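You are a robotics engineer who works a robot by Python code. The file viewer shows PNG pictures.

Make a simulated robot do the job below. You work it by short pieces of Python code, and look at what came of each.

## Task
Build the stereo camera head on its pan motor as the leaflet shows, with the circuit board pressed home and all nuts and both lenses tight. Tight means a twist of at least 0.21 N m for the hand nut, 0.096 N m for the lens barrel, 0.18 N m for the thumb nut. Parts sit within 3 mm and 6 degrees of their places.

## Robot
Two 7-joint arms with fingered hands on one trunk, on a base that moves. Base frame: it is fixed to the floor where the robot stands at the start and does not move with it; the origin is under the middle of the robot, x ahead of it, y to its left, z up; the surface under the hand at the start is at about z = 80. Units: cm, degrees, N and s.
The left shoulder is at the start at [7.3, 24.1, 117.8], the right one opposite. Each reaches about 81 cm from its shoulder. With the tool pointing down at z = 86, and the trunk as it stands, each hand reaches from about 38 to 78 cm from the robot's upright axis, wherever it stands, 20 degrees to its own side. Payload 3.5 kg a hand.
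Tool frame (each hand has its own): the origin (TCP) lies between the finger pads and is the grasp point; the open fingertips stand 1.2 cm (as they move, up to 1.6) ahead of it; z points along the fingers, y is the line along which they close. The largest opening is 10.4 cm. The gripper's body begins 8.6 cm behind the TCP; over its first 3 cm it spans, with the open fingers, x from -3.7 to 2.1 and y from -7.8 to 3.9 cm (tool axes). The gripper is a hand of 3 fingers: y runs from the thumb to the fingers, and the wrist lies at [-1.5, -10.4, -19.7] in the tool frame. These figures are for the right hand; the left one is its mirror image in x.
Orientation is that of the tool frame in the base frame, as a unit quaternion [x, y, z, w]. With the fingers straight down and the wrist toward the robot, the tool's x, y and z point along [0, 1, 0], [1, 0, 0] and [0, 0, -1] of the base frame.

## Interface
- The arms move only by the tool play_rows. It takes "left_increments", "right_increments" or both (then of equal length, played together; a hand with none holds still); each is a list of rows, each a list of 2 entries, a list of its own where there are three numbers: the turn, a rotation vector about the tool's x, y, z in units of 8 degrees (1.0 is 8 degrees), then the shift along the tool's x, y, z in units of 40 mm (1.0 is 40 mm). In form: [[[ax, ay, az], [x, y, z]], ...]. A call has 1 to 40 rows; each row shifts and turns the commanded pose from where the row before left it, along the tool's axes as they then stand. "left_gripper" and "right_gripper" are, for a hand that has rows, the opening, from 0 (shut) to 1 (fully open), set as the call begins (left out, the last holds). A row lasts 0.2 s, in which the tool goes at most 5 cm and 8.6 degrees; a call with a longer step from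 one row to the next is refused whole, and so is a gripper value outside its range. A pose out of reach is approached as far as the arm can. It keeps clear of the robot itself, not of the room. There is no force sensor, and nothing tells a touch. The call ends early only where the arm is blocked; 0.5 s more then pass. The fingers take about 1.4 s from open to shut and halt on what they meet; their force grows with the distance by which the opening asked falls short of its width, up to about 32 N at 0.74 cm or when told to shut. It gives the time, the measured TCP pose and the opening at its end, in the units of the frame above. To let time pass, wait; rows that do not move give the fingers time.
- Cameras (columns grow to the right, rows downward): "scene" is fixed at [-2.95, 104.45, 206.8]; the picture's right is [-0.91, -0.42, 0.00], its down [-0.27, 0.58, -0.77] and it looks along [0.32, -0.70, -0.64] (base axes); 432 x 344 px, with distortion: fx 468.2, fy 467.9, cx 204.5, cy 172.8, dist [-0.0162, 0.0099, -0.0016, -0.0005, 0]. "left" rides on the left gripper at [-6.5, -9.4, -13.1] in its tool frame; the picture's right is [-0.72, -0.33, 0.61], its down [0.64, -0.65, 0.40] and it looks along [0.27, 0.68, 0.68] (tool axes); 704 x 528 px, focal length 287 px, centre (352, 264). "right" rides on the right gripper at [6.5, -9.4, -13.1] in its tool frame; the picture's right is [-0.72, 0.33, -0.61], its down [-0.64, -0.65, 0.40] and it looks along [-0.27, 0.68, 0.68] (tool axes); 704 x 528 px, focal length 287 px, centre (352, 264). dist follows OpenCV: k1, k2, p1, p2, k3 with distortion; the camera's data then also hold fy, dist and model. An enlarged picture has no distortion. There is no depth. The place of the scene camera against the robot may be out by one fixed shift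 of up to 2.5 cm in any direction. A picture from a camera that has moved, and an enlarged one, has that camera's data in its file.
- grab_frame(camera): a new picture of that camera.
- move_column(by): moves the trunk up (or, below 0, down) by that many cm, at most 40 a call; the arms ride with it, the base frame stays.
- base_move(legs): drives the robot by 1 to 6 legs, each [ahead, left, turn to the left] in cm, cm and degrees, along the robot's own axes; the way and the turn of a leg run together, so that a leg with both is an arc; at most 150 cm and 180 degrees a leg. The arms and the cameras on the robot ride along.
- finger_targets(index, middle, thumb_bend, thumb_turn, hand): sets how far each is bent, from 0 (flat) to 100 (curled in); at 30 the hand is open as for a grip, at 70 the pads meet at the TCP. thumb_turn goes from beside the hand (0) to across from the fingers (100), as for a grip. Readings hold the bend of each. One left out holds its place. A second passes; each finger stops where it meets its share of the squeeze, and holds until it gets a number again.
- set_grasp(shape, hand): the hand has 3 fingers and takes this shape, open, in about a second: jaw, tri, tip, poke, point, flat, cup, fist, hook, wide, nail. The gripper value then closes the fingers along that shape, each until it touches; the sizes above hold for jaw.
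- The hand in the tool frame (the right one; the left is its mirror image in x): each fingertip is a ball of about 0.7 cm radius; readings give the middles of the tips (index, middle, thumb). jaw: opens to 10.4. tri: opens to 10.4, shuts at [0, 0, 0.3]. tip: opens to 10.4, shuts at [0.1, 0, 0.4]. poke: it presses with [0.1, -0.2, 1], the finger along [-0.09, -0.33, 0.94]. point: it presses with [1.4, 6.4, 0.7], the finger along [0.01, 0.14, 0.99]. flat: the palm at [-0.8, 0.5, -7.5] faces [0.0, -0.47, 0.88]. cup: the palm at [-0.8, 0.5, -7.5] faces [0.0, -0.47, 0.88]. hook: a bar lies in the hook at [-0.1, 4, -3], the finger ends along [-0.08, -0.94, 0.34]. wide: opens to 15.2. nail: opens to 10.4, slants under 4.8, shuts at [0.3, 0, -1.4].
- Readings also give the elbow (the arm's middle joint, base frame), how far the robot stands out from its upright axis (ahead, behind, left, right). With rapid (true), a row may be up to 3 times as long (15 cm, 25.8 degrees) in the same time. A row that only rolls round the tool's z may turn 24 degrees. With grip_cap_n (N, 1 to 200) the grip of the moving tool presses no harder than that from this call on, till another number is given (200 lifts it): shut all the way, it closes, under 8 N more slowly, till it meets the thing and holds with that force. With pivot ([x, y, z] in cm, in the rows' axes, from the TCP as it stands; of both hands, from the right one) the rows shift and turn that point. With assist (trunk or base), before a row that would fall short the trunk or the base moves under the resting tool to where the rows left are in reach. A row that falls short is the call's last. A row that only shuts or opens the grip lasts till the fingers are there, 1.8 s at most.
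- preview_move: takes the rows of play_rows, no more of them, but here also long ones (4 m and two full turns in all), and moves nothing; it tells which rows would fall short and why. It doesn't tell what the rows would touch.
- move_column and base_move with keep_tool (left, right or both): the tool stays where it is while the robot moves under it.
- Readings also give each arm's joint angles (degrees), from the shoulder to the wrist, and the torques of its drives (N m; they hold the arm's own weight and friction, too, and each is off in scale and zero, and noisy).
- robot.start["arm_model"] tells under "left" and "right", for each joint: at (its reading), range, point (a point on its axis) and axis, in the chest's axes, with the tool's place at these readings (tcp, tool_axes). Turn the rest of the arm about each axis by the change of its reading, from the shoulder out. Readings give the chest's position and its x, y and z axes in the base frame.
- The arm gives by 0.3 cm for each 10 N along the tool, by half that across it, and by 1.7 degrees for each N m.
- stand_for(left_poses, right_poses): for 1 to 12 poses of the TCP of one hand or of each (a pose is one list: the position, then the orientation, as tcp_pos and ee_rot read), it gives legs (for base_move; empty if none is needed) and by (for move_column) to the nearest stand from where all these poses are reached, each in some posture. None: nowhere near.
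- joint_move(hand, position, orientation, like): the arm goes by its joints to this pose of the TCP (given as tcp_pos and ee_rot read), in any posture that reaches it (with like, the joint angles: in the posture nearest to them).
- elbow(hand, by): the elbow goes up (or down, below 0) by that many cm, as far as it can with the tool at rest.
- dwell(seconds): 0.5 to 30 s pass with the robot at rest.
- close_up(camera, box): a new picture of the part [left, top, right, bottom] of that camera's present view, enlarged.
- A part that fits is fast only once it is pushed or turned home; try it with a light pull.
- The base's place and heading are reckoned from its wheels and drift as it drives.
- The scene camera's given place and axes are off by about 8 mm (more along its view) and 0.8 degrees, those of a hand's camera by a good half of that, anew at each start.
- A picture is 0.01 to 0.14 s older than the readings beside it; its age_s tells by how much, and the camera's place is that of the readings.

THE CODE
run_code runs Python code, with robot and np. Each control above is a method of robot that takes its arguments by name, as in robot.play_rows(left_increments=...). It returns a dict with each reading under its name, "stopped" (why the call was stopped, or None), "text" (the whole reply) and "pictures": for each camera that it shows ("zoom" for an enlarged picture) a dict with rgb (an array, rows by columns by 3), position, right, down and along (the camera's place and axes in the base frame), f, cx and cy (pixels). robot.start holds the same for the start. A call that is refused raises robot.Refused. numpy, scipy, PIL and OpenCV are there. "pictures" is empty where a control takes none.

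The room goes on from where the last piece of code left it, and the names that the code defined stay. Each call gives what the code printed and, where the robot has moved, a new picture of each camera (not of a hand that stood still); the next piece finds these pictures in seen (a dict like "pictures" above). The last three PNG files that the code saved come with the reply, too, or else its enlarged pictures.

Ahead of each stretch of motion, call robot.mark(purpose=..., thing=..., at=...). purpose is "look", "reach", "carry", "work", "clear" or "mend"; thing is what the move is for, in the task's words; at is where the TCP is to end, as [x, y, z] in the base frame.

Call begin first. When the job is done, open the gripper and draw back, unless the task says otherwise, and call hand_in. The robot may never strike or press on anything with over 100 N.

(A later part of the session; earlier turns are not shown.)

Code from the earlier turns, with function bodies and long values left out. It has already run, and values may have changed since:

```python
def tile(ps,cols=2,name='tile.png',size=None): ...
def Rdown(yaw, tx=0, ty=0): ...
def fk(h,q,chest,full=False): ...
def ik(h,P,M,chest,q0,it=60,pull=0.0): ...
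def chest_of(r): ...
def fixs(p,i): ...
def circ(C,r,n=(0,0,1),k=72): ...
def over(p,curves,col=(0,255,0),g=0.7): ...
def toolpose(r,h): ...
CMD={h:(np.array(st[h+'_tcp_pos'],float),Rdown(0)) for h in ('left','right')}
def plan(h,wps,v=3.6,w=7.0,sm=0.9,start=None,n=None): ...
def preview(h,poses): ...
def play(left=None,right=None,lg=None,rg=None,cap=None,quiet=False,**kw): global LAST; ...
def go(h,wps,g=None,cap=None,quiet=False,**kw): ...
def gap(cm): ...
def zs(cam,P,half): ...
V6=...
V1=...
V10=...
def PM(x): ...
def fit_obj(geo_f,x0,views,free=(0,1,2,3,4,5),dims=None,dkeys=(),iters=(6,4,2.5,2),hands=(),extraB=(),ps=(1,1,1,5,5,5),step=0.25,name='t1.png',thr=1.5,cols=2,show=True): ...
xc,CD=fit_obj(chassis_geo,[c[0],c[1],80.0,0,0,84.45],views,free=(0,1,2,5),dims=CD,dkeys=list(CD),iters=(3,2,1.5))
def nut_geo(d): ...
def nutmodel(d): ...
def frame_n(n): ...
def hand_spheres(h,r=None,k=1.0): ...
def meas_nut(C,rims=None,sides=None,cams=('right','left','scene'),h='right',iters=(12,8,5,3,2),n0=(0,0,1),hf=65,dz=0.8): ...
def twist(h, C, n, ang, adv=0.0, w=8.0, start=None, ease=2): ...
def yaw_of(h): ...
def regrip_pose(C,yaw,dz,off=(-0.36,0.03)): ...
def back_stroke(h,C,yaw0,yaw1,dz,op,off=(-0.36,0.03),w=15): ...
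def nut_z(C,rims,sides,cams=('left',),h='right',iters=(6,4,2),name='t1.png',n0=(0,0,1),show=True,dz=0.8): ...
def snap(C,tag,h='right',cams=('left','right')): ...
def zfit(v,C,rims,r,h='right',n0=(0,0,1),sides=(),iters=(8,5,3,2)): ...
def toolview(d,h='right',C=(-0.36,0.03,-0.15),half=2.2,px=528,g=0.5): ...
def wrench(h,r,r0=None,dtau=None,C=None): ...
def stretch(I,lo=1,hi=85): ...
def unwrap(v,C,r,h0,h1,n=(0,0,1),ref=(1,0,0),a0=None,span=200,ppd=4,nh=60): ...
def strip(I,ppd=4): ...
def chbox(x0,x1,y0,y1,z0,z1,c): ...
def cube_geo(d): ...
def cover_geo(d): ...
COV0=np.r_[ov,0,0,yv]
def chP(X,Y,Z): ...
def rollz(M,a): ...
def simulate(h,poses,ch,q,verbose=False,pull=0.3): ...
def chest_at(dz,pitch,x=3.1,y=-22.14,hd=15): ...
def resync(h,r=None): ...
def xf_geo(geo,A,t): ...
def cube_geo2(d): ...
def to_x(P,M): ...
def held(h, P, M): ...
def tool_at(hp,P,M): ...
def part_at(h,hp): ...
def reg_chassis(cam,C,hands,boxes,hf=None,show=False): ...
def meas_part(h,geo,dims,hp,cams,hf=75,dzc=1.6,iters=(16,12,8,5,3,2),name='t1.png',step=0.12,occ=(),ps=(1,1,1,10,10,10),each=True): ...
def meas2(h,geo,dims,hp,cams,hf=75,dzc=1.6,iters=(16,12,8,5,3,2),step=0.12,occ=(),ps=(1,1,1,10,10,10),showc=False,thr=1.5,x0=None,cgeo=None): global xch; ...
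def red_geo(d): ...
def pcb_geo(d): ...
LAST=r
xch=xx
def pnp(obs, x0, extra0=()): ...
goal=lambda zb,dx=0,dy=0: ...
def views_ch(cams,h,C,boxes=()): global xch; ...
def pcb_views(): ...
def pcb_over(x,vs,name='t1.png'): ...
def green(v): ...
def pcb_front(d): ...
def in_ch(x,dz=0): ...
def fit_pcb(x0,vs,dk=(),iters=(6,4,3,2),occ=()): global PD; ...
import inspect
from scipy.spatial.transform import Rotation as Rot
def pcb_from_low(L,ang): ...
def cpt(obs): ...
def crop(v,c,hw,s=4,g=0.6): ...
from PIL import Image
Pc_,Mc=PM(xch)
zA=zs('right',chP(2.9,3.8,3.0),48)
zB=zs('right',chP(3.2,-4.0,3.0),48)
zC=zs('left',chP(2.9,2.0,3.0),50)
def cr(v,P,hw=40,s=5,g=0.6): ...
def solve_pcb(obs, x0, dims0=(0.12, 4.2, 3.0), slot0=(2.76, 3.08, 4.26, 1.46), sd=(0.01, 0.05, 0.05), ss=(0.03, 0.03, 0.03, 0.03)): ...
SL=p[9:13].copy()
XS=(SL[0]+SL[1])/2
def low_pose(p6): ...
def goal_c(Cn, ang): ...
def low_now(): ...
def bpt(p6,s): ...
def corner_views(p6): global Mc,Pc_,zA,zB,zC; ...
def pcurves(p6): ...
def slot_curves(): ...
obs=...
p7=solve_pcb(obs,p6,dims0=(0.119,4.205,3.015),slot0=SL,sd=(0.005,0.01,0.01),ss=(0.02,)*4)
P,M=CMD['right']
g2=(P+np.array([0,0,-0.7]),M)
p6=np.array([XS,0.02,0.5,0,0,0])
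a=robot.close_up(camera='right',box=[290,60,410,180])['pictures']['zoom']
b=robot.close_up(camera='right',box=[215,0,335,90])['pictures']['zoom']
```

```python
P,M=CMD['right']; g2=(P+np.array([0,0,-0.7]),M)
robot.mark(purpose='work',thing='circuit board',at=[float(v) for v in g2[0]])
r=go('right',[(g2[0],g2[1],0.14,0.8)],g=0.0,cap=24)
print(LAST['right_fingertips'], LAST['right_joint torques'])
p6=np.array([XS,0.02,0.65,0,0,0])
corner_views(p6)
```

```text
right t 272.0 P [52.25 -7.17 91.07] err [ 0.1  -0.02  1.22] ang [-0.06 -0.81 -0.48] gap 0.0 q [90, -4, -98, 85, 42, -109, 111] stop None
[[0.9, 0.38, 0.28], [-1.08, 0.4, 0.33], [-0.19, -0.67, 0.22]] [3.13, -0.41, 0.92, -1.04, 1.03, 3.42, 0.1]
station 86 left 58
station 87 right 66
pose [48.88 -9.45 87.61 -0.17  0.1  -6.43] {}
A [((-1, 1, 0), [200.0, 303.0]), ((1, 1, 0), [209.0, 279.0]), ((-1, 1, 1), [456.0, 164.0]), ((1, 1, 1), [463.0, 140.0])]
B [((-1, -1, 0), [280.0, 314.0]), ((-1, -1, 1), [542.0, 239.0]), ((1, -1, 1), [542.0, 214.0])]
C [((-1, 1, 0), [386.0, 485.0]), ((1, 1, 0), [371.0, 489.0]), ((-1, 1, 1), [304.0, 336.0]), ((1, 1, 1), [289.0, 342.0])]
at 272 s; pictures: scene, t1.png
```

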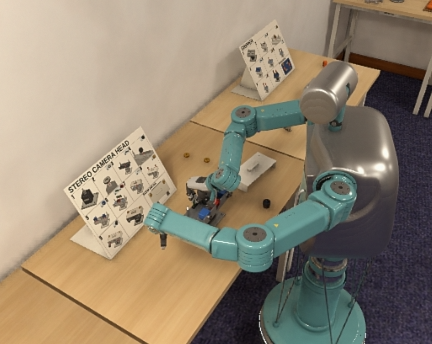

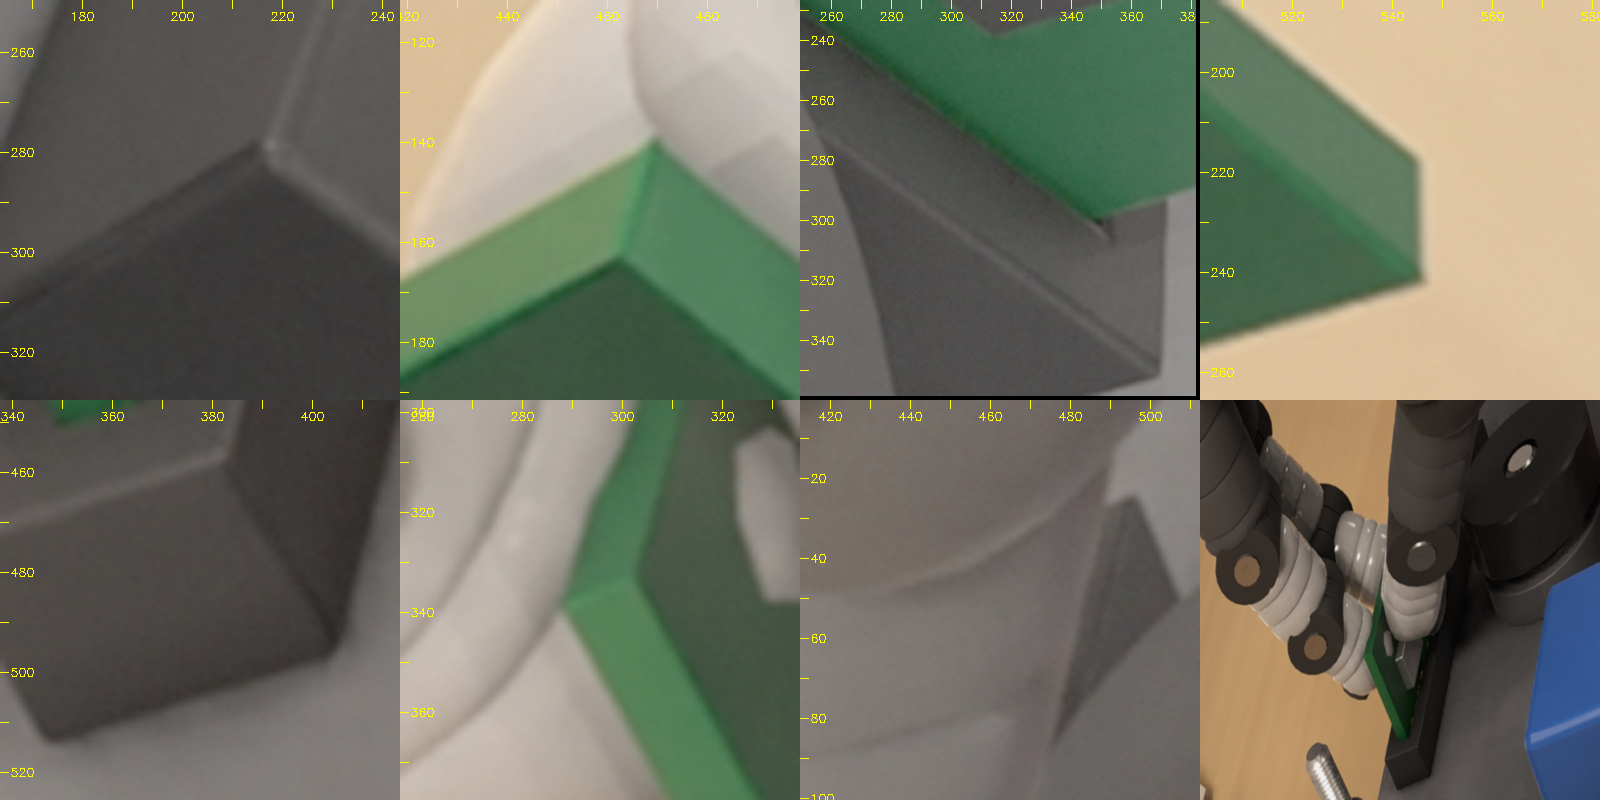

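```python
obs=[(zA,'right','b',(-1,1,1),(463,163)),(zA,'right','b',(1,1,1),(469.5,139)),
(zB,'right','b',(-1,-1,1),(546,242)),(zB,'right','b',(1,-1,1),(545,217.5)),(zB,'right','s',(-1,-1),(354,307)),
(zC,'left','b',(-1,1,1),(302.5,333.5)),(zC,'left','b',(1,1,1),(287.8,339))]
p8=solve_pcb(obs,p6,dims0=(0.119,4.205,3.015),slot0=SL,sd=(0.005,0.01,0.01),ss=(0.02,)*4)
P,M=CMD['right']; g2=(P+np.array([0,0,1.40+0.35]),M)
robot.mark(purpose='work',thing='circuit board',at=[float(v) for v in g2[0]])
r=go('right',[(g2[0],g2[1],0.25,0.8)])
print(LAST['right_fingertips'], LAST['right_joint torques'])
corner_views(p6)
```

```text
pose [ 2.883  0.044  0.703  0.187  0.52  -0.196] +- [0.129 0.065 0.051 0.279 2.297 0.287]
dims [0.119 4.205 3.015] slot [2.741 3.103 4.263 1.479] cam [1.4 2.1 0.3 0.2]
res [-0.  -0.1  0.   0.1 -0.1  0.   0.1 -0.  -0.1 -0.2  0.  -0.2 -0.1  0.1]
right t 274.2 P [52.21 -7.32 91.13] err [ 0.06 -0.17 -0.47] ang [-0.08 -0.06 -0.28] gap 0.0 q [90, -4, -97, 86, 42, -109, 111] stop None
[[0.9, 0.38, 0.28], [-1.12, 0.54, 0.36], [-0.09, -0.59, 0.24]] [22.12, -0.53, 6.79, 0.85, -1.01, -0.9, 0.06]
station 88 left 61
station 89 right 65
pose [48.89 -9.44 87.62 -0.09  0.03 -6.22] {}
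A [((-1, 1, 0), [198.0, 304.0]), ((1, 1, 0), [207.0, 281.0]), ((-1, 1, 1), [451.0, 171.0]), ((1, 1, 1), [458.0, 147.0])]
B [((-1, -1, 0), [277.0, 307.0]), ((-1, -1, 1), [537.0, 237.0]), ((1, -1, 1), [537.0, 212.0])]
C [((-1, 1, 0), [388.0, 482.0]), ((1, 1, 0), [374.0, 486.0]), ((-1, 1, 1), [308.0, 331.0]), ((1, 1, 1), [293.0, 337.0])]
at 274 s; pictures: scene, t1.png
```

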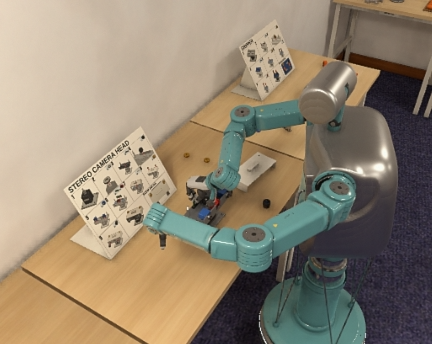

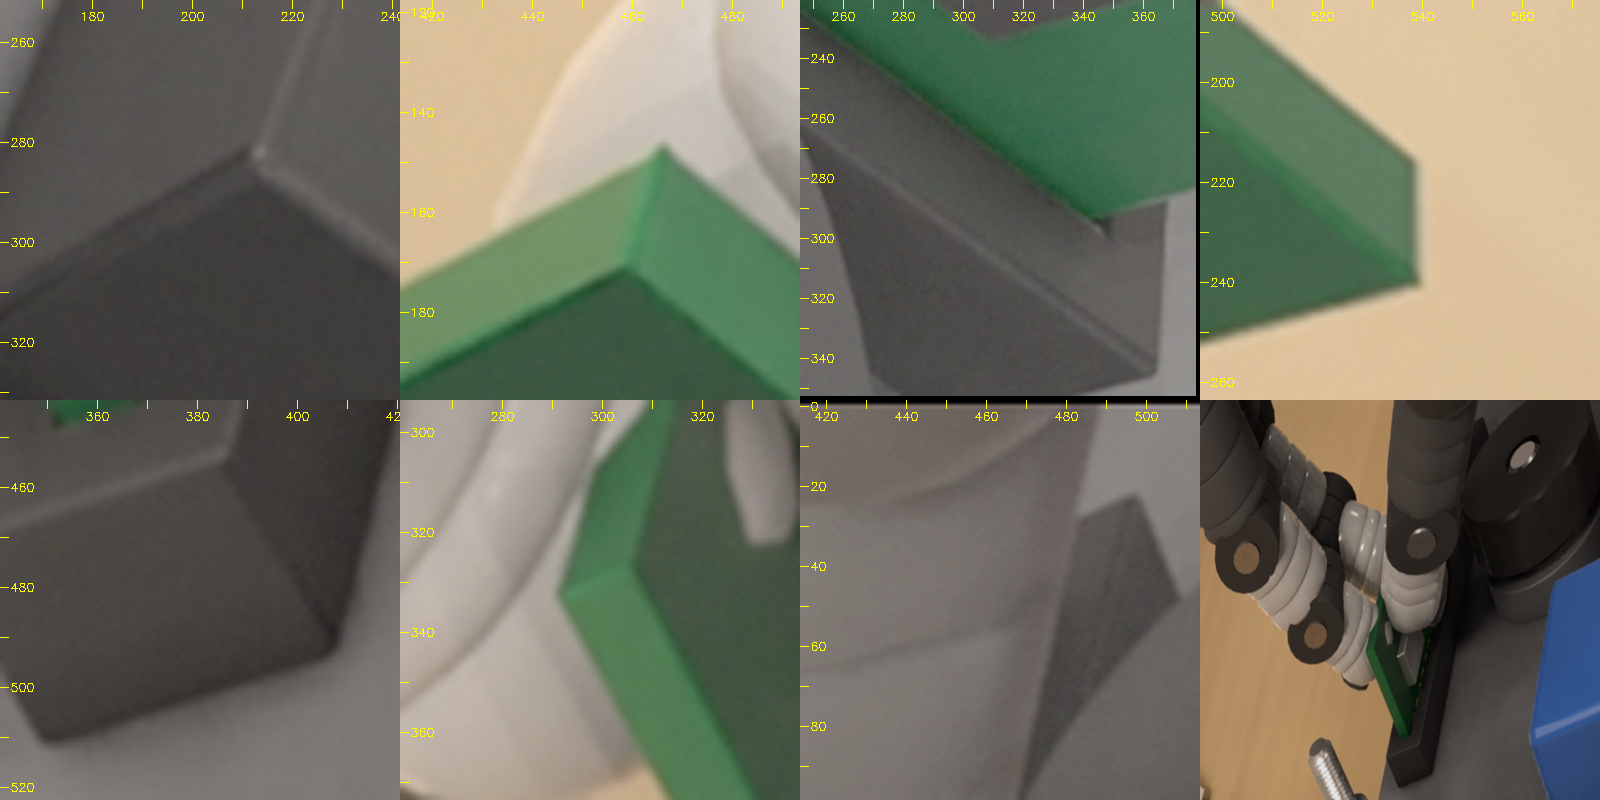

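```python
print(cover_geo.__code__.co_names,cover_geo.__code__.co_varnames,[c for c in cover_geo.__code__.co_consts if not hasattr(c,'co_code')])
VD=dict(xf=-5.38,xr=4.33,L=10.37,t=0.2,H=4.08,xs=-5.38,hx=-0.53,hw=0.875,hl=3.2,hh=1.15,oy=8.6,hr=0.4)
G=cover_geo(VD); print(type(G),len(G))
for e in G: print(type(e),len(e), e if len(str(e))<1500 else str(e)[:1500])
cv=[fixs(V1['cover'],1),fixs(V10['cover'],10),fixs(V6['cover'],6)]
print([ (np.round(v['position'],1),v['f']) for v in cv])
xc=fit_obj(cover_geo,np.array(COV0),cv,dims=VD,iters=(6,4,2),name='t1.png')
```

```text
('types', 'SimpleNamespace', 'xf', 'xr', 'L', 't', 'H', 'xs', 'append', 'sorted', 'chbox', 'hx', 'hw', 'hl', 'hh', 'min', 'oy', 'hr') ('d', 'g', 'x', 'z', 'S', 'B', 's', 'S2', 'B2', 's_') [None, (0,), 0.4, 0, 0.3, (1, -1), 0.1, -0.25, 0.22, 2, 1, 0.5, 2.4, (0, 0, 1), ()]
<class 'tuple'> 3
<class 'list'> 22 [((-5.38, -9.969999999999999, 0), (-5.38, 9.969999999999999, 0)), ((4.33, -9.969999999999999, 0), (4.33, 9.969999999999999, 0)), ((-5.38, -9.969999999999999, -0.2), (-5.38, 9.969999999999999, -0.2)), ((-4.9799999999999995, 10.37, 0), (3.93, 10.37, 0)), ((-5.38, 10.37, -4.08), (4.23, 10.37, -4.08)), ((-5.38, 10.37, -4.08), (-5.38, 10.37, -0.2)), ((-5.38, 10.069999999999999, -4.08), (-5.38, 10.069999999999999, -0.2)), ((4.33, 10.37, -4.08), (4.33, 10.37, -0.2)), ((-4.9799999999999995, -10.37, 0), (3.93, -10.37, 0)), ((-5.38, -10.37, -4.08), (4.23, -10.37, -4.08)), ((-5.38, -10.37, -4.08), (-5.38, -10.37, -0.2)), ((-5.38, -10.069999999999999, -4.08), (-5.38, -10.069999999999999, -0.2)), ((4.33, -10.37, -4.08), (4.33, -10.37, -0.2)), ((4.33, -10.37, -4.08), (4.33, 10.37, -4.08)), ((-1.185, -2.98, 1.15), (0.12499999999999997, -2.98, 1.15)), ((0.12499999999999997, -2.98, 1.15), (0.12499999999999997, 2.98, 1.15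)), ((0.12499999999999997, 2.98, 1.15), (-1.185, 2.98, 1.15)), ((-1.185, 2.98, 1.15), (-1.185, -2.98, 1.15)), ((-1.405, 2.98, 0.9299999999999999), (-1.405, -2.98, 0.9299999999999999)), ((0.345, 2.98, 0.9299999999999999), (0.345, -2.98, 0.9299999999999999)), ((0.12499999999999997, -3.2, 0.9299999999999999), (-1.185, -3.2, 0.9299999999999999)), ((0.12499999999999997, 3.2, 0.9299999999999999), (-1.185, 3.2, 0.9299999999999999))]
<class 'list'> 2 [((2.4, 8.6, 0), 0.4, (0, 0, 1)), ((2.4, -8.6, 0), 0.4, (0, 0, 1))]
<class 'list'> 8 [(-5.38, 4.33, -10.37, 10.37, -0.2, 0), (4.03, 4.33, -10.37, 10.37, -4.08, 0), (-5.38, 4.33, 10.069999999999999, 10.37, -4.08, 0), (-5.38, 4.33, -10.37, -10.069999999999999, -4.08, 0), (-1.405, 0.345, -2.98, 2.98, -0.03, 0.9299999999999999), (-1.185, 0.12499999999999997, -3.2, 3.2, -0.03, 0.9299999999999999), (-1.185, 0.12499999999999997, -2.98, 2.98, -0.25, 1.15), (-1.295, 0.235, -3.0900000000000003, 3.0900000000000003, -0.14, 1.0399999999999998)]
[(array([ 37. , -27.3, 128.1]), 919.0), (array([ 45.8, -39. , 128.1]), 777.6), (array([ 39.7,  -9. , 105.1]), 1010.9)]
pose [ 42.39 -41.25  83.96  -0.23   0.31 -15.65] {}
at 274 s; pictures: t1.png
```

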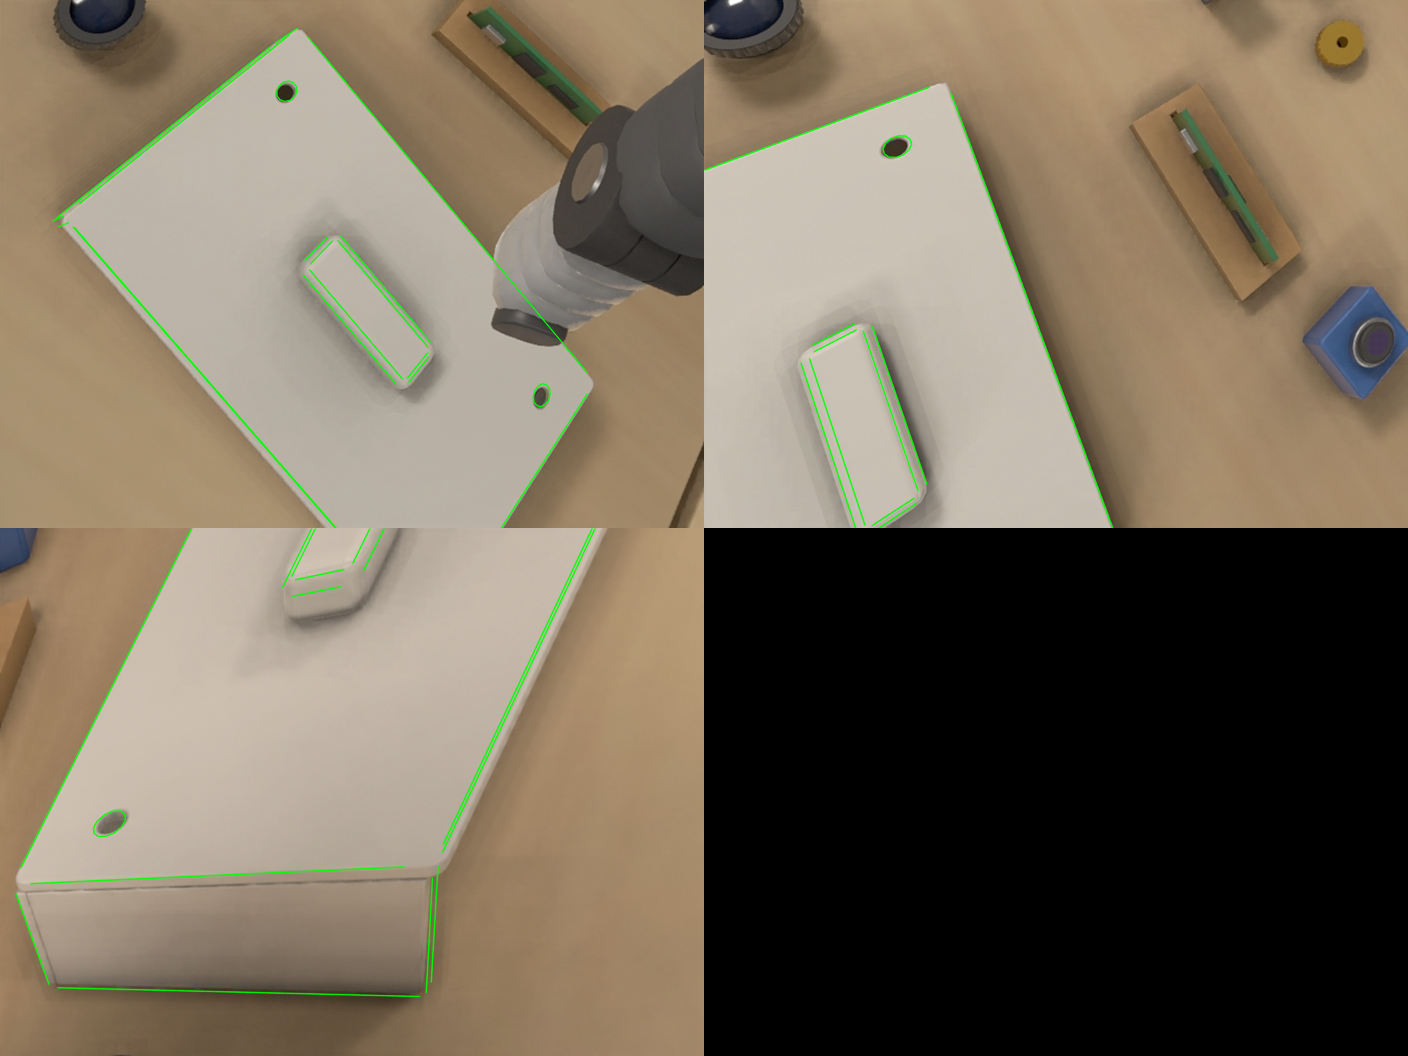

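```python
VD.update(t=0.5,xs=-5.2,hr=0.37,H=4.0)
xc=fit_obj(cover_geo,np.array(COV0),cv,free=(0,1,2,5),dims=VD,dkeys=('xf','xr','L','t','H','xs','hx','hw','hl','hh','oy','hr'),iters=(6,4,3,2,2),name='t1.png')
print(xc,VD)
```

```text
pose [ 42.31 -41.28  83.92   0.     0.   -15.64] {'xf': -5.5, 'xr': 4.4, 'L': 10.42, 't': 0.27, 'H': 3.92, 'xs': -5.19, 'hx': -0.5, 'hw': 0.93, 'hl': 3.25, 'hh': 1.17, 'oy': 8.63, 'hr': 0.37}
(array([ 42.309, -41.276,  83.923,   0.   ,   0.   , -15.637]), {'xf': np.float64(-5.498877369229048), 'xr': np.float64(4.3992372090649345), 'L': np.float64(10.423588406961969), 't': np.float64(0.2749944199928309), 'H': np.float64(3.9150454728910726), 'xs': np.float64(-5.186320503213279), 'hx': np.float64(-0.5001310050394434), 'hw': np.float64(0.9319922286293567), 'hl': np.float64(3.251591804139486), 'hh': np.float64(1.1744449672993926), 'oy': np.float64(8.627749715972268), 'hr': np.float64(0.365573829307525)}) {'xf': -5.38, 'xr': 4.33, 'L': 10.37, 't': 0.5, 'H': 4.0, 'xs': -5.2, 'hx': -0.53, 'hw': 0.875, 'hl': 3.2, 'hh': 1.15, 'oy': 8.6, 'hr': 0.37}
at 274 s; pictures: t1.png
```

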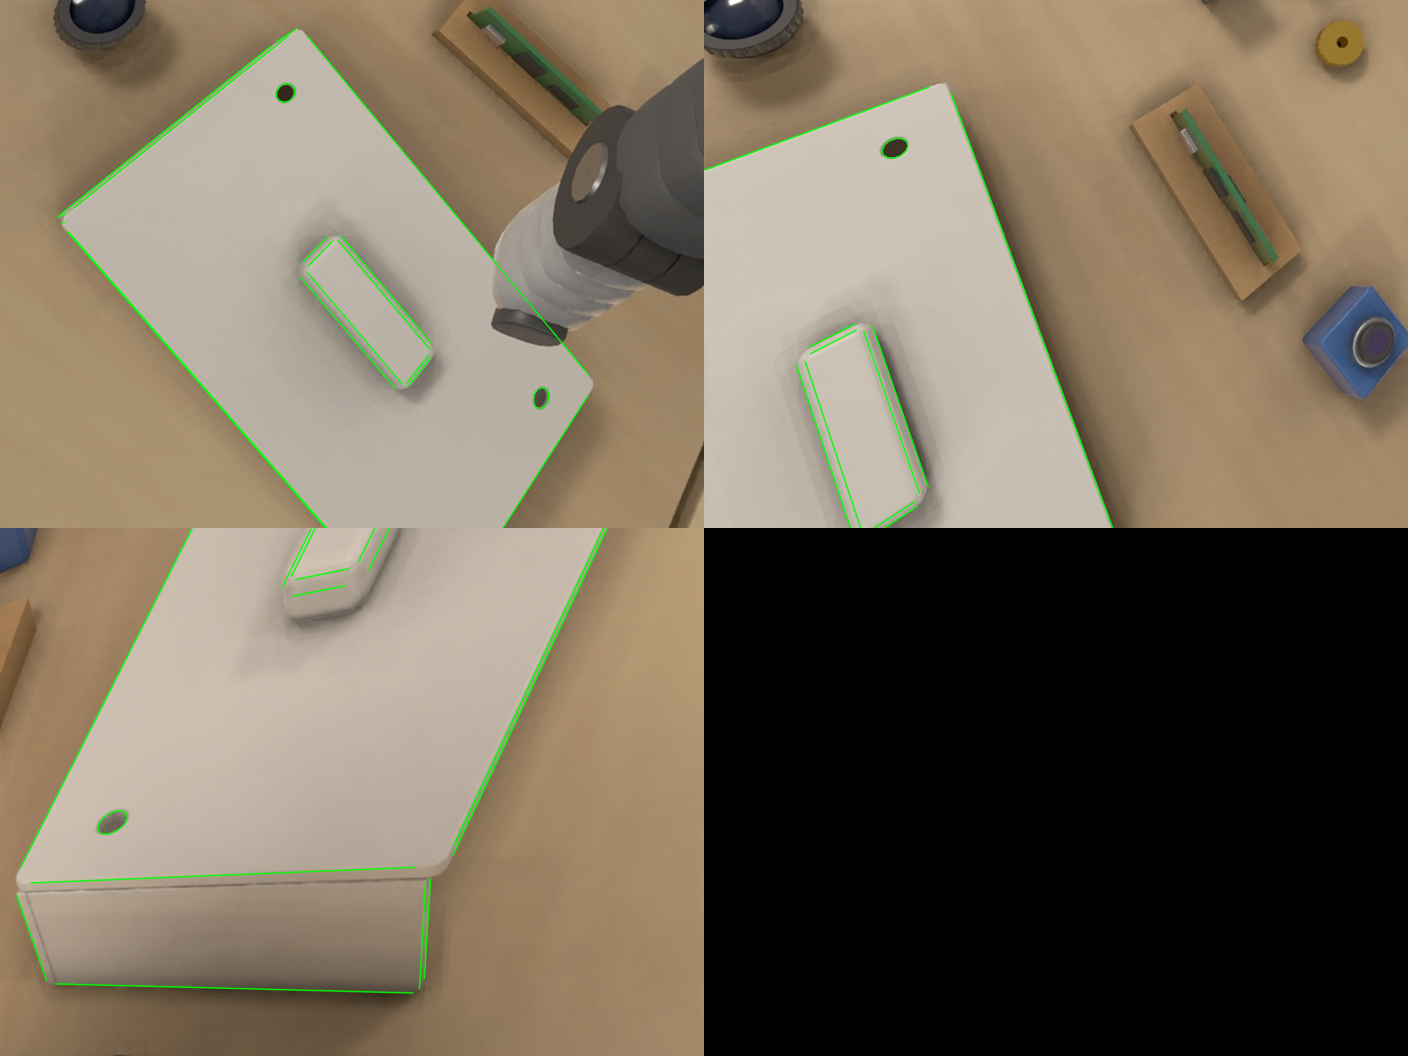

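```python
COV,VD=xc
VD={k:float(v) for k,v in VD.items()}
Pv,Mv=PM(COV)
def cover_grip(COV,dz=0.0):
    Pv,Mv=PM(COV); M=Rdown(COV[5],0,0)
    C=Pv+Mv@np.array([VD['hx'],0,0])
    return C+0.12*M[:,0]+np.array([0,0,1.05+dz]),M
G0=cover_grip(COV); G1=cover_grip(COV,4.0)
P,M=CMD['right']
P1=P+np.array([-0.3,0.2,5.0])
Mmid=Rdown(-8,0,0)
ps1=[(P+np.array([0,0,-0.2]),M)]*2+plan('right',[(P+np.array([0,0,1.2]),M,0.8,3)],start=(P+np.array([0,0,-0.2]),M))
ps2=plan('right',[(P1,M,2.0,4),(np.array([47.5,-20,98.0]),Mmid,3.6,6),(G1[0]+np.array([0.8,2.5,2.0]),G1[1],3.6,6),(G1[0],G1[1],2.0,4)],start=ps1[-1])
print(len(ps1),len(ps2),G0[0]); print(preview('right',ps1+ps2+[G0]))
```

```text
6 16 [ 41.86  -41.025  84.973]
right hand would fall short: row 17, 18, 19, 20, 21 (row 17: joint 4 at its end (1 is at the shoulder); short by 2.3 cm and 1.0 degrees; the last pose is in reach with the trunk moved by 5.0 cm; with assist the robot looks for a place from which the rows are in reach)
right fingertips at the last pose, as now bent (base frame): [[42.5, -40.3, 84.6], [42.1, -42.3, 84.5], [41.3, -41.0, 84.7]]
at 274 s; pictures: scene
```

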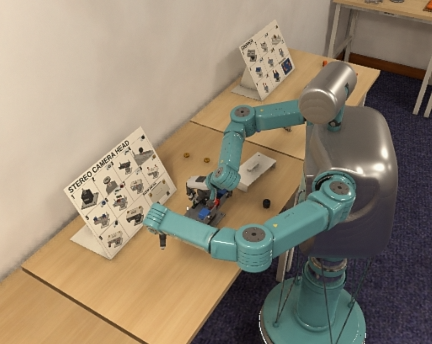

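```python
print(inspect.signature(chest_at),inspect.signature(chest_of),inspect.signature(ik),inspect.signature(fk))
print(chest_of(LAST))
am=robot.start['arm_model']['right']
print(am)
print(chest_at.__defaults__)
```

```text
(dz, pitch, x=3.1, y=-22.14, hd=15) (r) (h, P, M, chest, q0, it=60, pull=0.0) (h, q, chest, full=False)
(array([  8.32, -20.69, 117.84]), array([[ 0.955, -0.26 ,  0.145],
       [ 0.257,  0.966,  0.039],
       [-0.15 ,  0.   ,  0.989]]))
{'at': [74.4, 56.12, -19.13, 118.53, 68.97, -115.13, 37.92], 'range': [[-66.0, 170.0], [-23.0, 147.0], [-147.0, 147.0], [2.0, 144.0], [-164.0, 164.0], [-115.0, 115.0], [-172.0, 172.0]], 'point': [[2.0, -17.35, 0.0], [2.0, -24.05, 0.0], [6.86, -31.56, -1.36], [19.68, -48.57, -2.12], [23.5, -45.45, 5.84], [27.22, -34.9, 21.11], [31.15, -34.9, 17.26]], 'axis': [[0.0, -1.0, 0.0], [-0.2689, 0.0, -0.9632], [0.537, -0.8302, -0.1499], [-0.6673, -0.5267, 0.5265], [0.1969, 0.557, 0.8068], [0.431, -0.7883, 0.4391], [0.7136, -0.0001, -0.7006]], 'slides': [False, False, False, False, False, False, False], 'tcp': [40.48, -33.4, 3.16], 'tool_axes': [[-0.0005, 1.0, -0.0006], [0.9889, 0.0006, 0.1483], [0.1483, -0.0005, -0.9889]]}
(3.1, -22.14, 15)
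at 274 s; pictures: none, as the robot has not moved
```

```python
print(chest_at(0,8.6)[0],chest_at(12,0)[0])
q0=np.array(LAST['right_joint angles'])
Hc=chP(VD['hx'],0,3.87+VD['t']+1.05)
Mh=Rdown(xch[5],0,0)
def cover_path():
    w=[(G1[0]+np.array([2,8,8]),G1[1]),(G1[0],G1[1]),(G0[0],G0[1]),(G0[0]+np.array([0,0,2]),G0[1]),(G0[0]+np.array([5.5,1,13.0]),G0[1]),(Hc+np.array([0,-20,7.0]),Mh),(Hc+np.array([0,0,6.5]),Mh),(Hc,Mh)]
    return plan('right',w)
ps=cover_path()
for dz,pt in ((6,4.3),(8,2.9),(10,1.4),(12,0),(16,0)):
    ch=chest_at(dz,pt)
    print(dz, simulate('right',ps,ch,q0))
    for nm,P in (('far',(72.9,-41.57,81.3)),('near',(63.2,-42,81.3))):
        print('   ',nm,simulate('right',plan('right',[(np.array(P)+np.array([-4,5,10.]),Rdown(0,0,0)),(np.array(P),Rdown(0,0,0))]),ch,q0))
```

```text
[  8.387 -20.723 118.09 ] [  3.1  -22.14 130.09]
6 (np.float64(0.55), array([ 80.,  19.,  39.,   1., 114.,   9.,  45.]), array([  85.39 ,    5.702, -101.784,   95.07 ,   46.002,  -93.684,
        114.989]))
    far (np.float64(0.0), array([ 87.,  19.,  44.,  50., 116.,  17.,  62.]), array([ 67.774,  39.805, -88.708,  57.163,  48.173, -38.587,  55.047]))
    near (np.float64(0.0), array([ 87.,  19.,  44.,  33., 125.,  16.,  62.]), array([ 65.481,  54.954, -93.568,  89.991,  30.575, -48.115,  79.086]))
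8 (np.float64(0.0), array([ 86.,  18.,  38.,   4., 118.,  11.,  47.]), array([  79.455,    5.545, -100.156,   91.362,   41.51 ,  -92.727,
        112.09 ]))
    far (np.float64(0.0), array([ 91.,  18.,  43.,  46., 113.,  20.,  63.]), array([ 64.486,  34.928, -87.593,  47.768,  50.628, -34.826,  50.371]))
    near (np.float64(0.0), array([ 91.,  18.,  43.,  37., 126.,  20.,  62.]), array([ 61.676,  51.796, -92.557,  84.206,  29.767, -45.412,  78.49 ]))
10 (np.float64(0.0), array([ 92.,  16.,  40.,   8., 123.,  12.,  50.]), array([ 72.711,   5.238, -97.204,  87.105,  36.208, -91.764, 108.244]))
    far (np.float64(0.0), array([ 95.,  16.,  41.,  32., 107.,  24.,  64.]), array([ 61.285,  27.985, -85.675,  34.11 ,  56.57 , -30.182,  40.971]))
    near (np.float64(0.0), array([ 95.,  16.,  41.,  41., 127.,  24.,  63.]), array([ 58.038,  48.277, -91.606,  77.669,  29.379, -42.396,  77.473]))
12 (np.float64(0.01), array([ 98.,  14.,  40.,  12., 128.,  14.,  52.]), array([ 66.385,   4.564, -94.099,  82.559,  31.101, -90.183, 104.504]))
    far (np.float64(1.06), array([99., 14., 40.,  4., 76., 28., 65.]), array([ 59.054,  14.022, -91.191,   5.621,  87.579, -22.717,  12.334]))
    near (np.float64(0.01), array([ 99.,  15.,  40.,  46., 128.,  27.,  64.]), array([ 54.756,  44.518, -90.834,  70.587,  29.333, -39.08 ,  76.201]))
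16 (np.float64(0.01), array([103.,  12.,  38.,  18., 131.,  17.,  54.]), array([ 57.41 ,   3.297, -88.884,  76.876,  21.576, -87.744, 100.038]))
    far (np.float64(6.58), array([104.,  11.,  33.,   1.,  47.,  34.,  65.]), array([  57.464,   18.792, -113.803,   17.842,   96.19 ,  -12.948,
         27.738]))
    near (np.float64(0.01), array([104.,  12.,  38.,  50., 131.,  32.,  64.]), array([ 50.636,  39.1  , -89.83 ,  60.205,  27.051, -33.375,  76.501]))
at 274 s; pictures: none, as the robot has not moved
```

```python
P,M=CMD['right']
robot.mark(purpose='clear',thing='circuit board',at=[float(P[0]),float(P[1]),float(P[2]+10.5)])
Pn=P+np.array([0,0,-0.25])
ps1=[(Pn,M)]*2+plan('right',[(P+np.array([-0.2,0.1,1.8]),M,0.9,3)],start=(Pn,M))
r=play(right=ps1,rg=gap(2.2),cap=14)
r=robot.move_column(by=9,keep_tool='left'); LAST=r
print(r['stopped'],r['chest position'],r['chest axes'],r['right_tcp_pos'],r['left_tcp_pos'],r['right_joint angles'],r['left_joint angles'])
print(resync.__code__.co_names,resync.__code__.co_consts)
```

```text
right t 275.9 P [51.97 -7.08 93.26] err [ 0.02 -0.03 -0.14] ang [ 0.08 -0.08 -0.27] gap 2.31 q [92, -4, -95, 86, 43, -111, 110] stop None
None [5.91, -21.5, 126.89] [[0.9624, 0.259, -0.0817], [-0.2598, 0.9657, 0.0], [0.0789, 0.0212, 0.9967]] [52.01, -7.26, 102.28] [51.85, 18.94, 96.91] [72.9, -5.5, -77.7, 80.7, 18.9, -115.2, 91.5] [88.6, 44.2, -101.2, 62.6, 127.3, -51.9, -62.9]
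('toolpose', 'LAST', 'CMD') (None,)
at 278 s; pictures: scene, right
```

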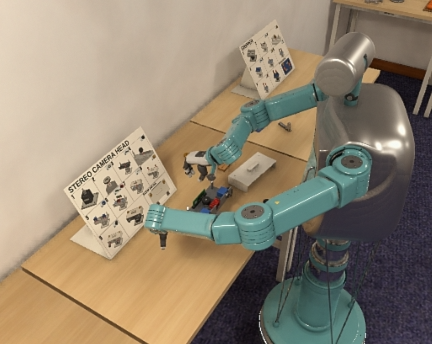

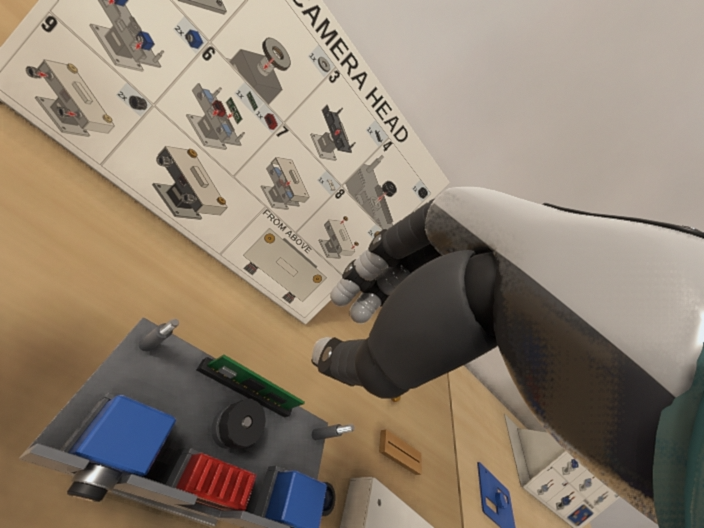

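```python
CMD['right']=(CMD['right'][0]+np.array([0,0,9.0]),CMD['right'][1])
print(CMD['right'][0]-np.array(LAST['right_tcp_pos']),CMD['left'][0]-np.array(LAST['left_tcp_pos']))
views_ch(['left','right'],'right',chP(0,0,2)); Pc_,Mc=PM(xch)
za=zs('right',chP(0,0,2),170); zc=zs('left',chP(0,0,2),95)
pc=pcurves(np.array([XS,0.04,0.70,0,0,0]))
posts=[circ(chP(2.395,s*8.62,z),rr) for s in (1,-1) for z,rr in ((3.87,0.493),(5.4,0.3))]
tile([over(za,pc+posts),over(zc,pc+posts)],2,'t1.png')
z1=zs('right',chP(2.4,8.62,4.6),30); z2=zs('right',chP(2.4,-8.62,4.6),26); z3=zs('left',chP(2.4,8.62,4.6),22); z4=zs('left',chP(2.4,-8.62,4.6),18)
tile([over(z,posts) for z in (z1,z2,z3,z4)],2,'t2.png')
```

```text
[-0.057  0.209  0.123] [0.15 0.06 0.09]
station 90 left 62
station 91 right 95
pose [48.89 -9.44 87.62 -0.09  0.   -6.2 ] {}
at 278 s; pictures: t1.png, t2.png
```

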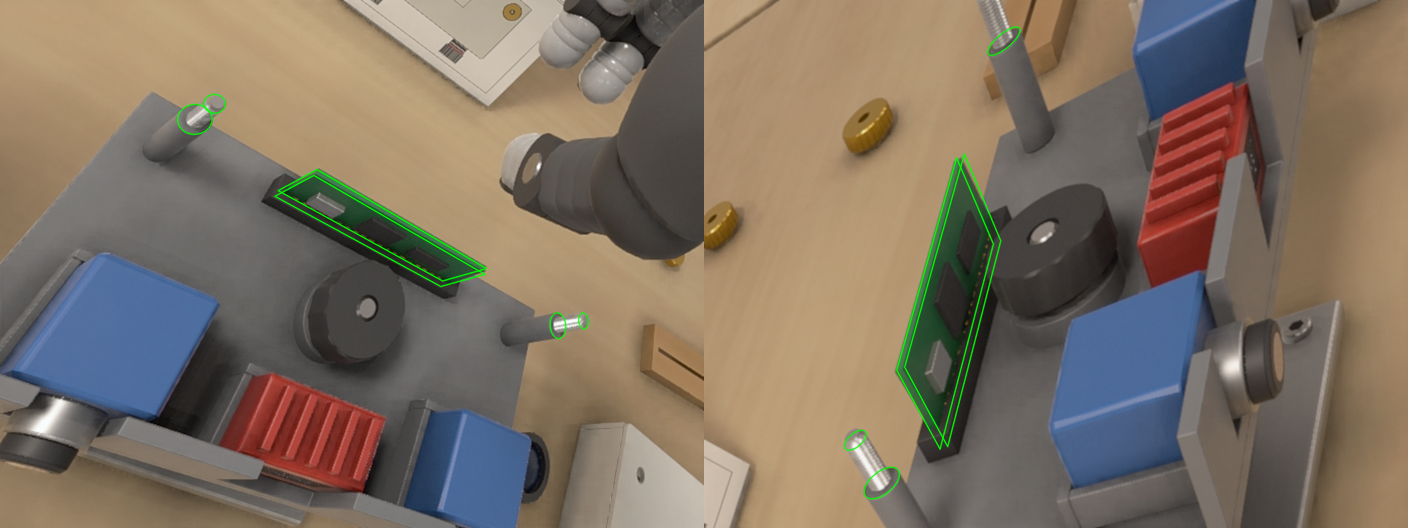

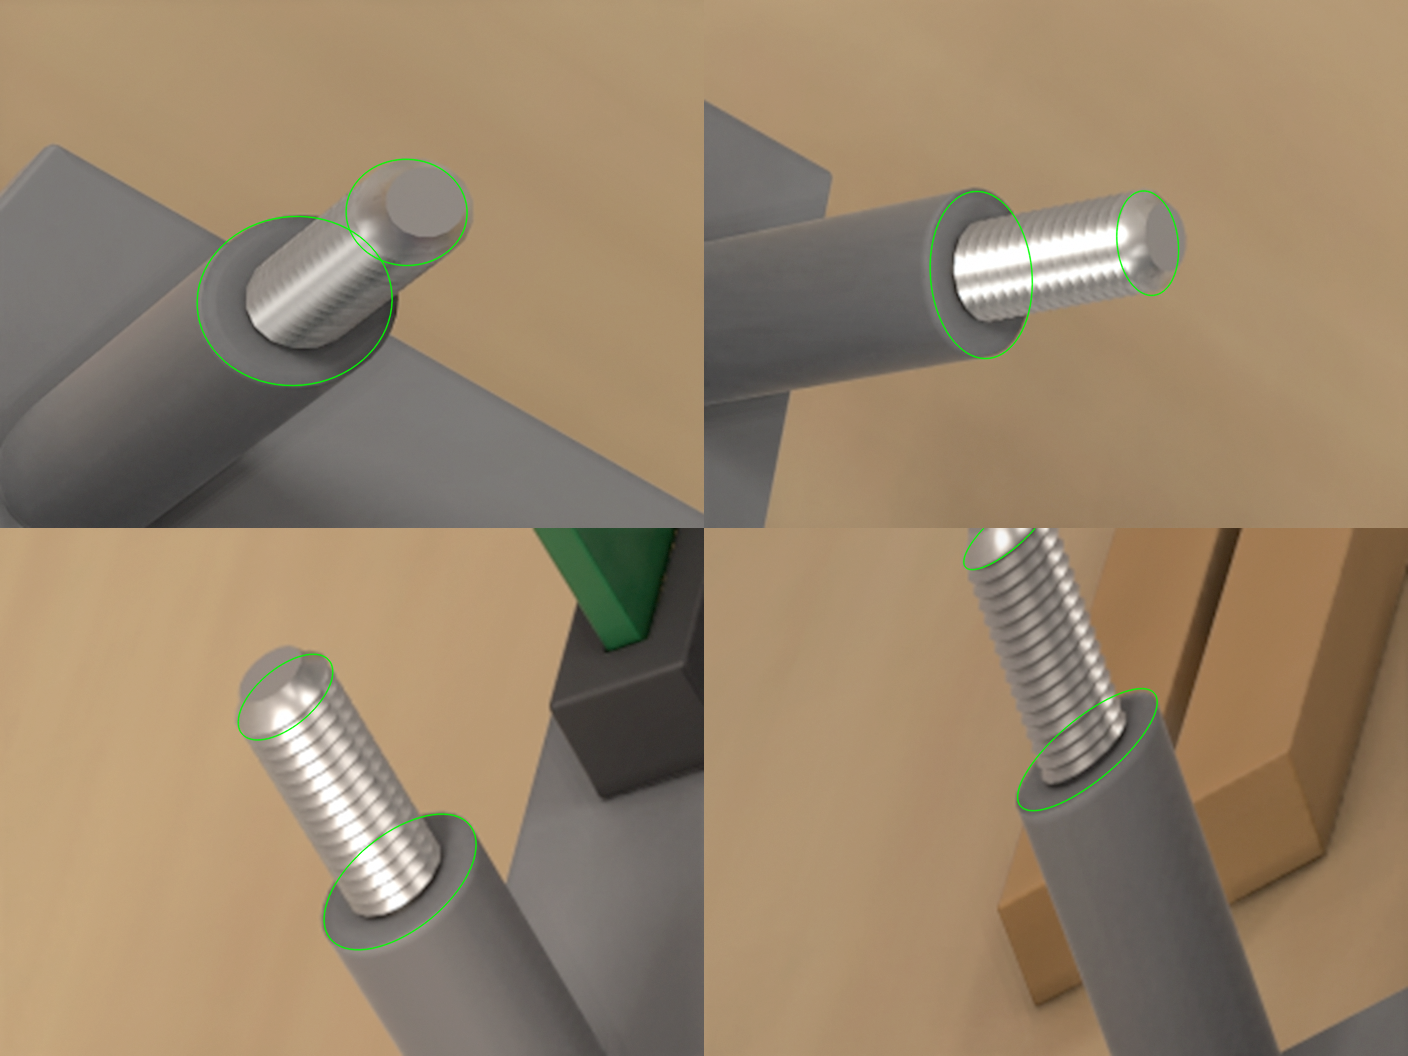

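```python
def jac(h,q,ch):
    P0,M0=fk(h,np.array(q,float),ch)[:2]; J=np.zeros((6,7))
    for i in range(7):
        qq=np.array(q,float); qq[i]+=0.05
        P1,M1=fk(h,qq,ch)[:2]
        J[:3,i]=(P1-P0)/100/np.radians(0.05); J[3:,i]=Rot.from_matrix(M1@M0.T).as_rotvec()/np.radians(0.05)
    return J
chb=(np.array([8.32,-20.69,117.84]),np.array([[0.955,-0.26,0.145],[0.257,0.966,0.039],[-0.15,0,0.989]]))
J=jac('right',[90,-4,-97,85,41,-109,110],chb)
t0=np.array([17.08,-1.17,4.96,0.22,-0.51,-0.21,-0.01])
for nm,t in (('push1',[9.47,0.09,2.83,-0.05,0.56,1.28,0.11]),('push2',[3.13,-0.41,0.92,-1.04,1.03,3.42,0.1]),('pull',[22.12,-0.53,6.79,0.85,-1.01,-0.9,0.06])):
    d=np.array(t)-t0
    F=np.linalg.lstsq(J[:3].T,d,rcond=None)[0]; print(nm,np.round(F,1),np.round(J[:3].T@F-d,2))
print(np.round(J[:3],3))
```

```text
push1 [  2.6   2.5 -17.3] [ 0.73 -0.64 -1.32 -0.33  0.41  0.05 -0.11]
push2 [  7.5   9.9 -34.5] [ 1.17 -0.62 -1.96 -0.01  0.7   0.42  0.11]
pull [-1.3 -3.  11.7] [-0.36 -0.36  0.24 -0.49 -0.5  -0.65 -0.11]
[[ 0.252  0.369 -0.03  -0.267 -0.172 -0.025  0.018]
 [ 0.068 -0.396  0.19   0.111 -0.062  0.212  0.033]
 [ 0.445 -0.038  0.222  0.011 -0.12  -0.062  0.007]]
at 278 s; pictures: none, as the robot has not moved
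```

```python
Mp=Rdown(xch[5],0,0)
Pp=chP(XS,0.0,4.60)+0.2*Mp[:,0]+0.04*Mp[:,1]
robot.mark(purpose='reach',thing='circuit board',at=[float(v) for v in Pp])
ps=plan('right',[(Pp+np.array([0,0,2.5]),Mp,2.6,5),(Pp+np.array([0,0,0.35]),Mp,1.0,3)])
print(preview('right',ps))
r=play(right=ps,rg=0.0,cap=32)
print(LAST['right_fingertips'],LAST['right_joint torques'])
Pt,Mt=toolpose(LAST,'right')
views_ch(['left','right'],'right',chP(0,0,2)); Pc_,Mc=PM(xch)
for t in LAST['right_fingertips']: print(np.round(Mc.T@(Pt+Mt@np.array(t)-Pc_),2))
za=zs('right',chP(2.9,0,3.5),70); zc=zs('left',chP(2.9,0,3.5),45)
tile([za,zc],2,'t1.png')
```

```text
every row is in reach
right fingertips at the last pose, as now bent (base frame): [[53.7, -9.2, 92.0], [53.6, -10.9, 92.0], [50.0, -9.4, 92.1]]
right t 280.1 P [51.95 -9.56 92.36] err [ 0.09 -0.01 -0.21] ang [-0.24  0.09 -0.12] gap 0.0 q [64, 6, -80, 86, 23, -98, 94] stop None
[[0.65, 0.22, 0.36], [-1.02, 0.12, 0.29], [-0.04, -0.14, 0.16]] [16.98, -2.09, 5.04, 3.14, -0.42, 0.14, 0.08]
station 92 left 62
station 93 right 66
pose [48.89 -9.45 87.6  -0.07  0.03 -6.22] {}
[3.27 0.86 4.4 ]
[ 3.17 -0.81  4.47]
[2.91 0.18 4.6 ]
at 280 s; pictures: scene, right, t1.png
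```

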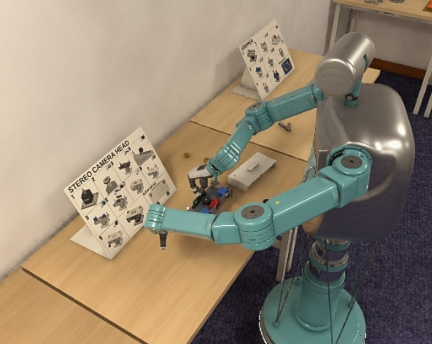

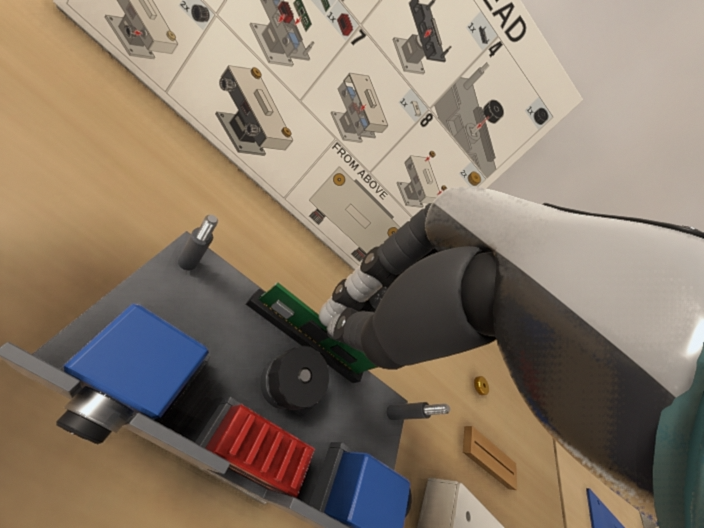

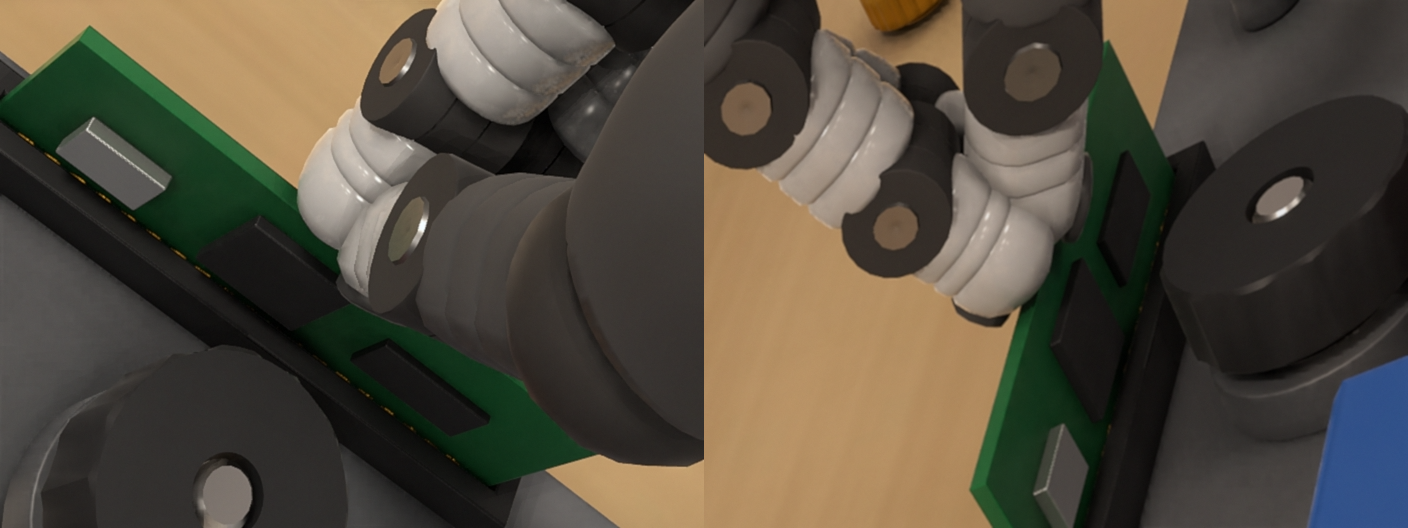

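```python
t0=np.array(LAST['right_joint torques']); P,M=CMD['right']
def force(t0,h='right'):
    J=jac(h,LAST[h+'_joint angles'],chest_of(LAST)); d=np.array(LAST[h+'_joint torques'])-t0
    return np.round(np.linalg.lstsq(J[:3].T,d,rcond=None)[0],1)
P1=P-0.17*Mc[:,0]+np.array([0,0,-0.08]); P2=P1+np.array([0,0,-2.0])
robot.mark(purpose='work',thing='circuit board',at=[float(v) for v in P1+np.array([0,0,-0.4])])
r=go('right',[(P1,M,0.15,1),(P2,M,0.3,1)],sm=0.5)
print(force(t0),LAST['right_fingertips'])
p6=np.array([XS,0.04,0.70,0,0,0])
corner_views(p6)
```

```text
right t 282.5 P [51.93 -9.47 92.22] err [0.24 0.06 1.73] ang [ 0.37 -0.75  0.04] gap 0.0 q [64, 6, -80, 86, 21, -97, 94] stop None
[  3.8   8.6 -41.8] [[0.57, 0.01, 0.26], [-1.08, -0.04, 0.11], [-0.21, -0.06, 0.05]]
station 94 left 59
station 95 right 66
pose [48.89 -9.44 87.61 -0.12  0.16 -6.09] {}
A [((-1, 1, 0), [233.0, 298.0]), ((1, 1, 0), [248.0, 277.0]), ((-1, 1, 1), [390.0, 166.0]), ((1, 1, 1), [405.0, 144.0])]
B [((-1, -1, 0), [295.0, 304.0]), ((-1, -1, 1), [514.0, 248.0]), ((1, -1, 1), [520.0, 223.0])]
C [((-1, 1, 0), [387.0, 480.0]), ((1, 1, 0), [372.0, 485.0]), ((-1, 1, 1), [304.0, 331.0]), ((1, 1, 1), [289.0, 337.0])]
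at 282 s; pictures: scene, t1.png
```

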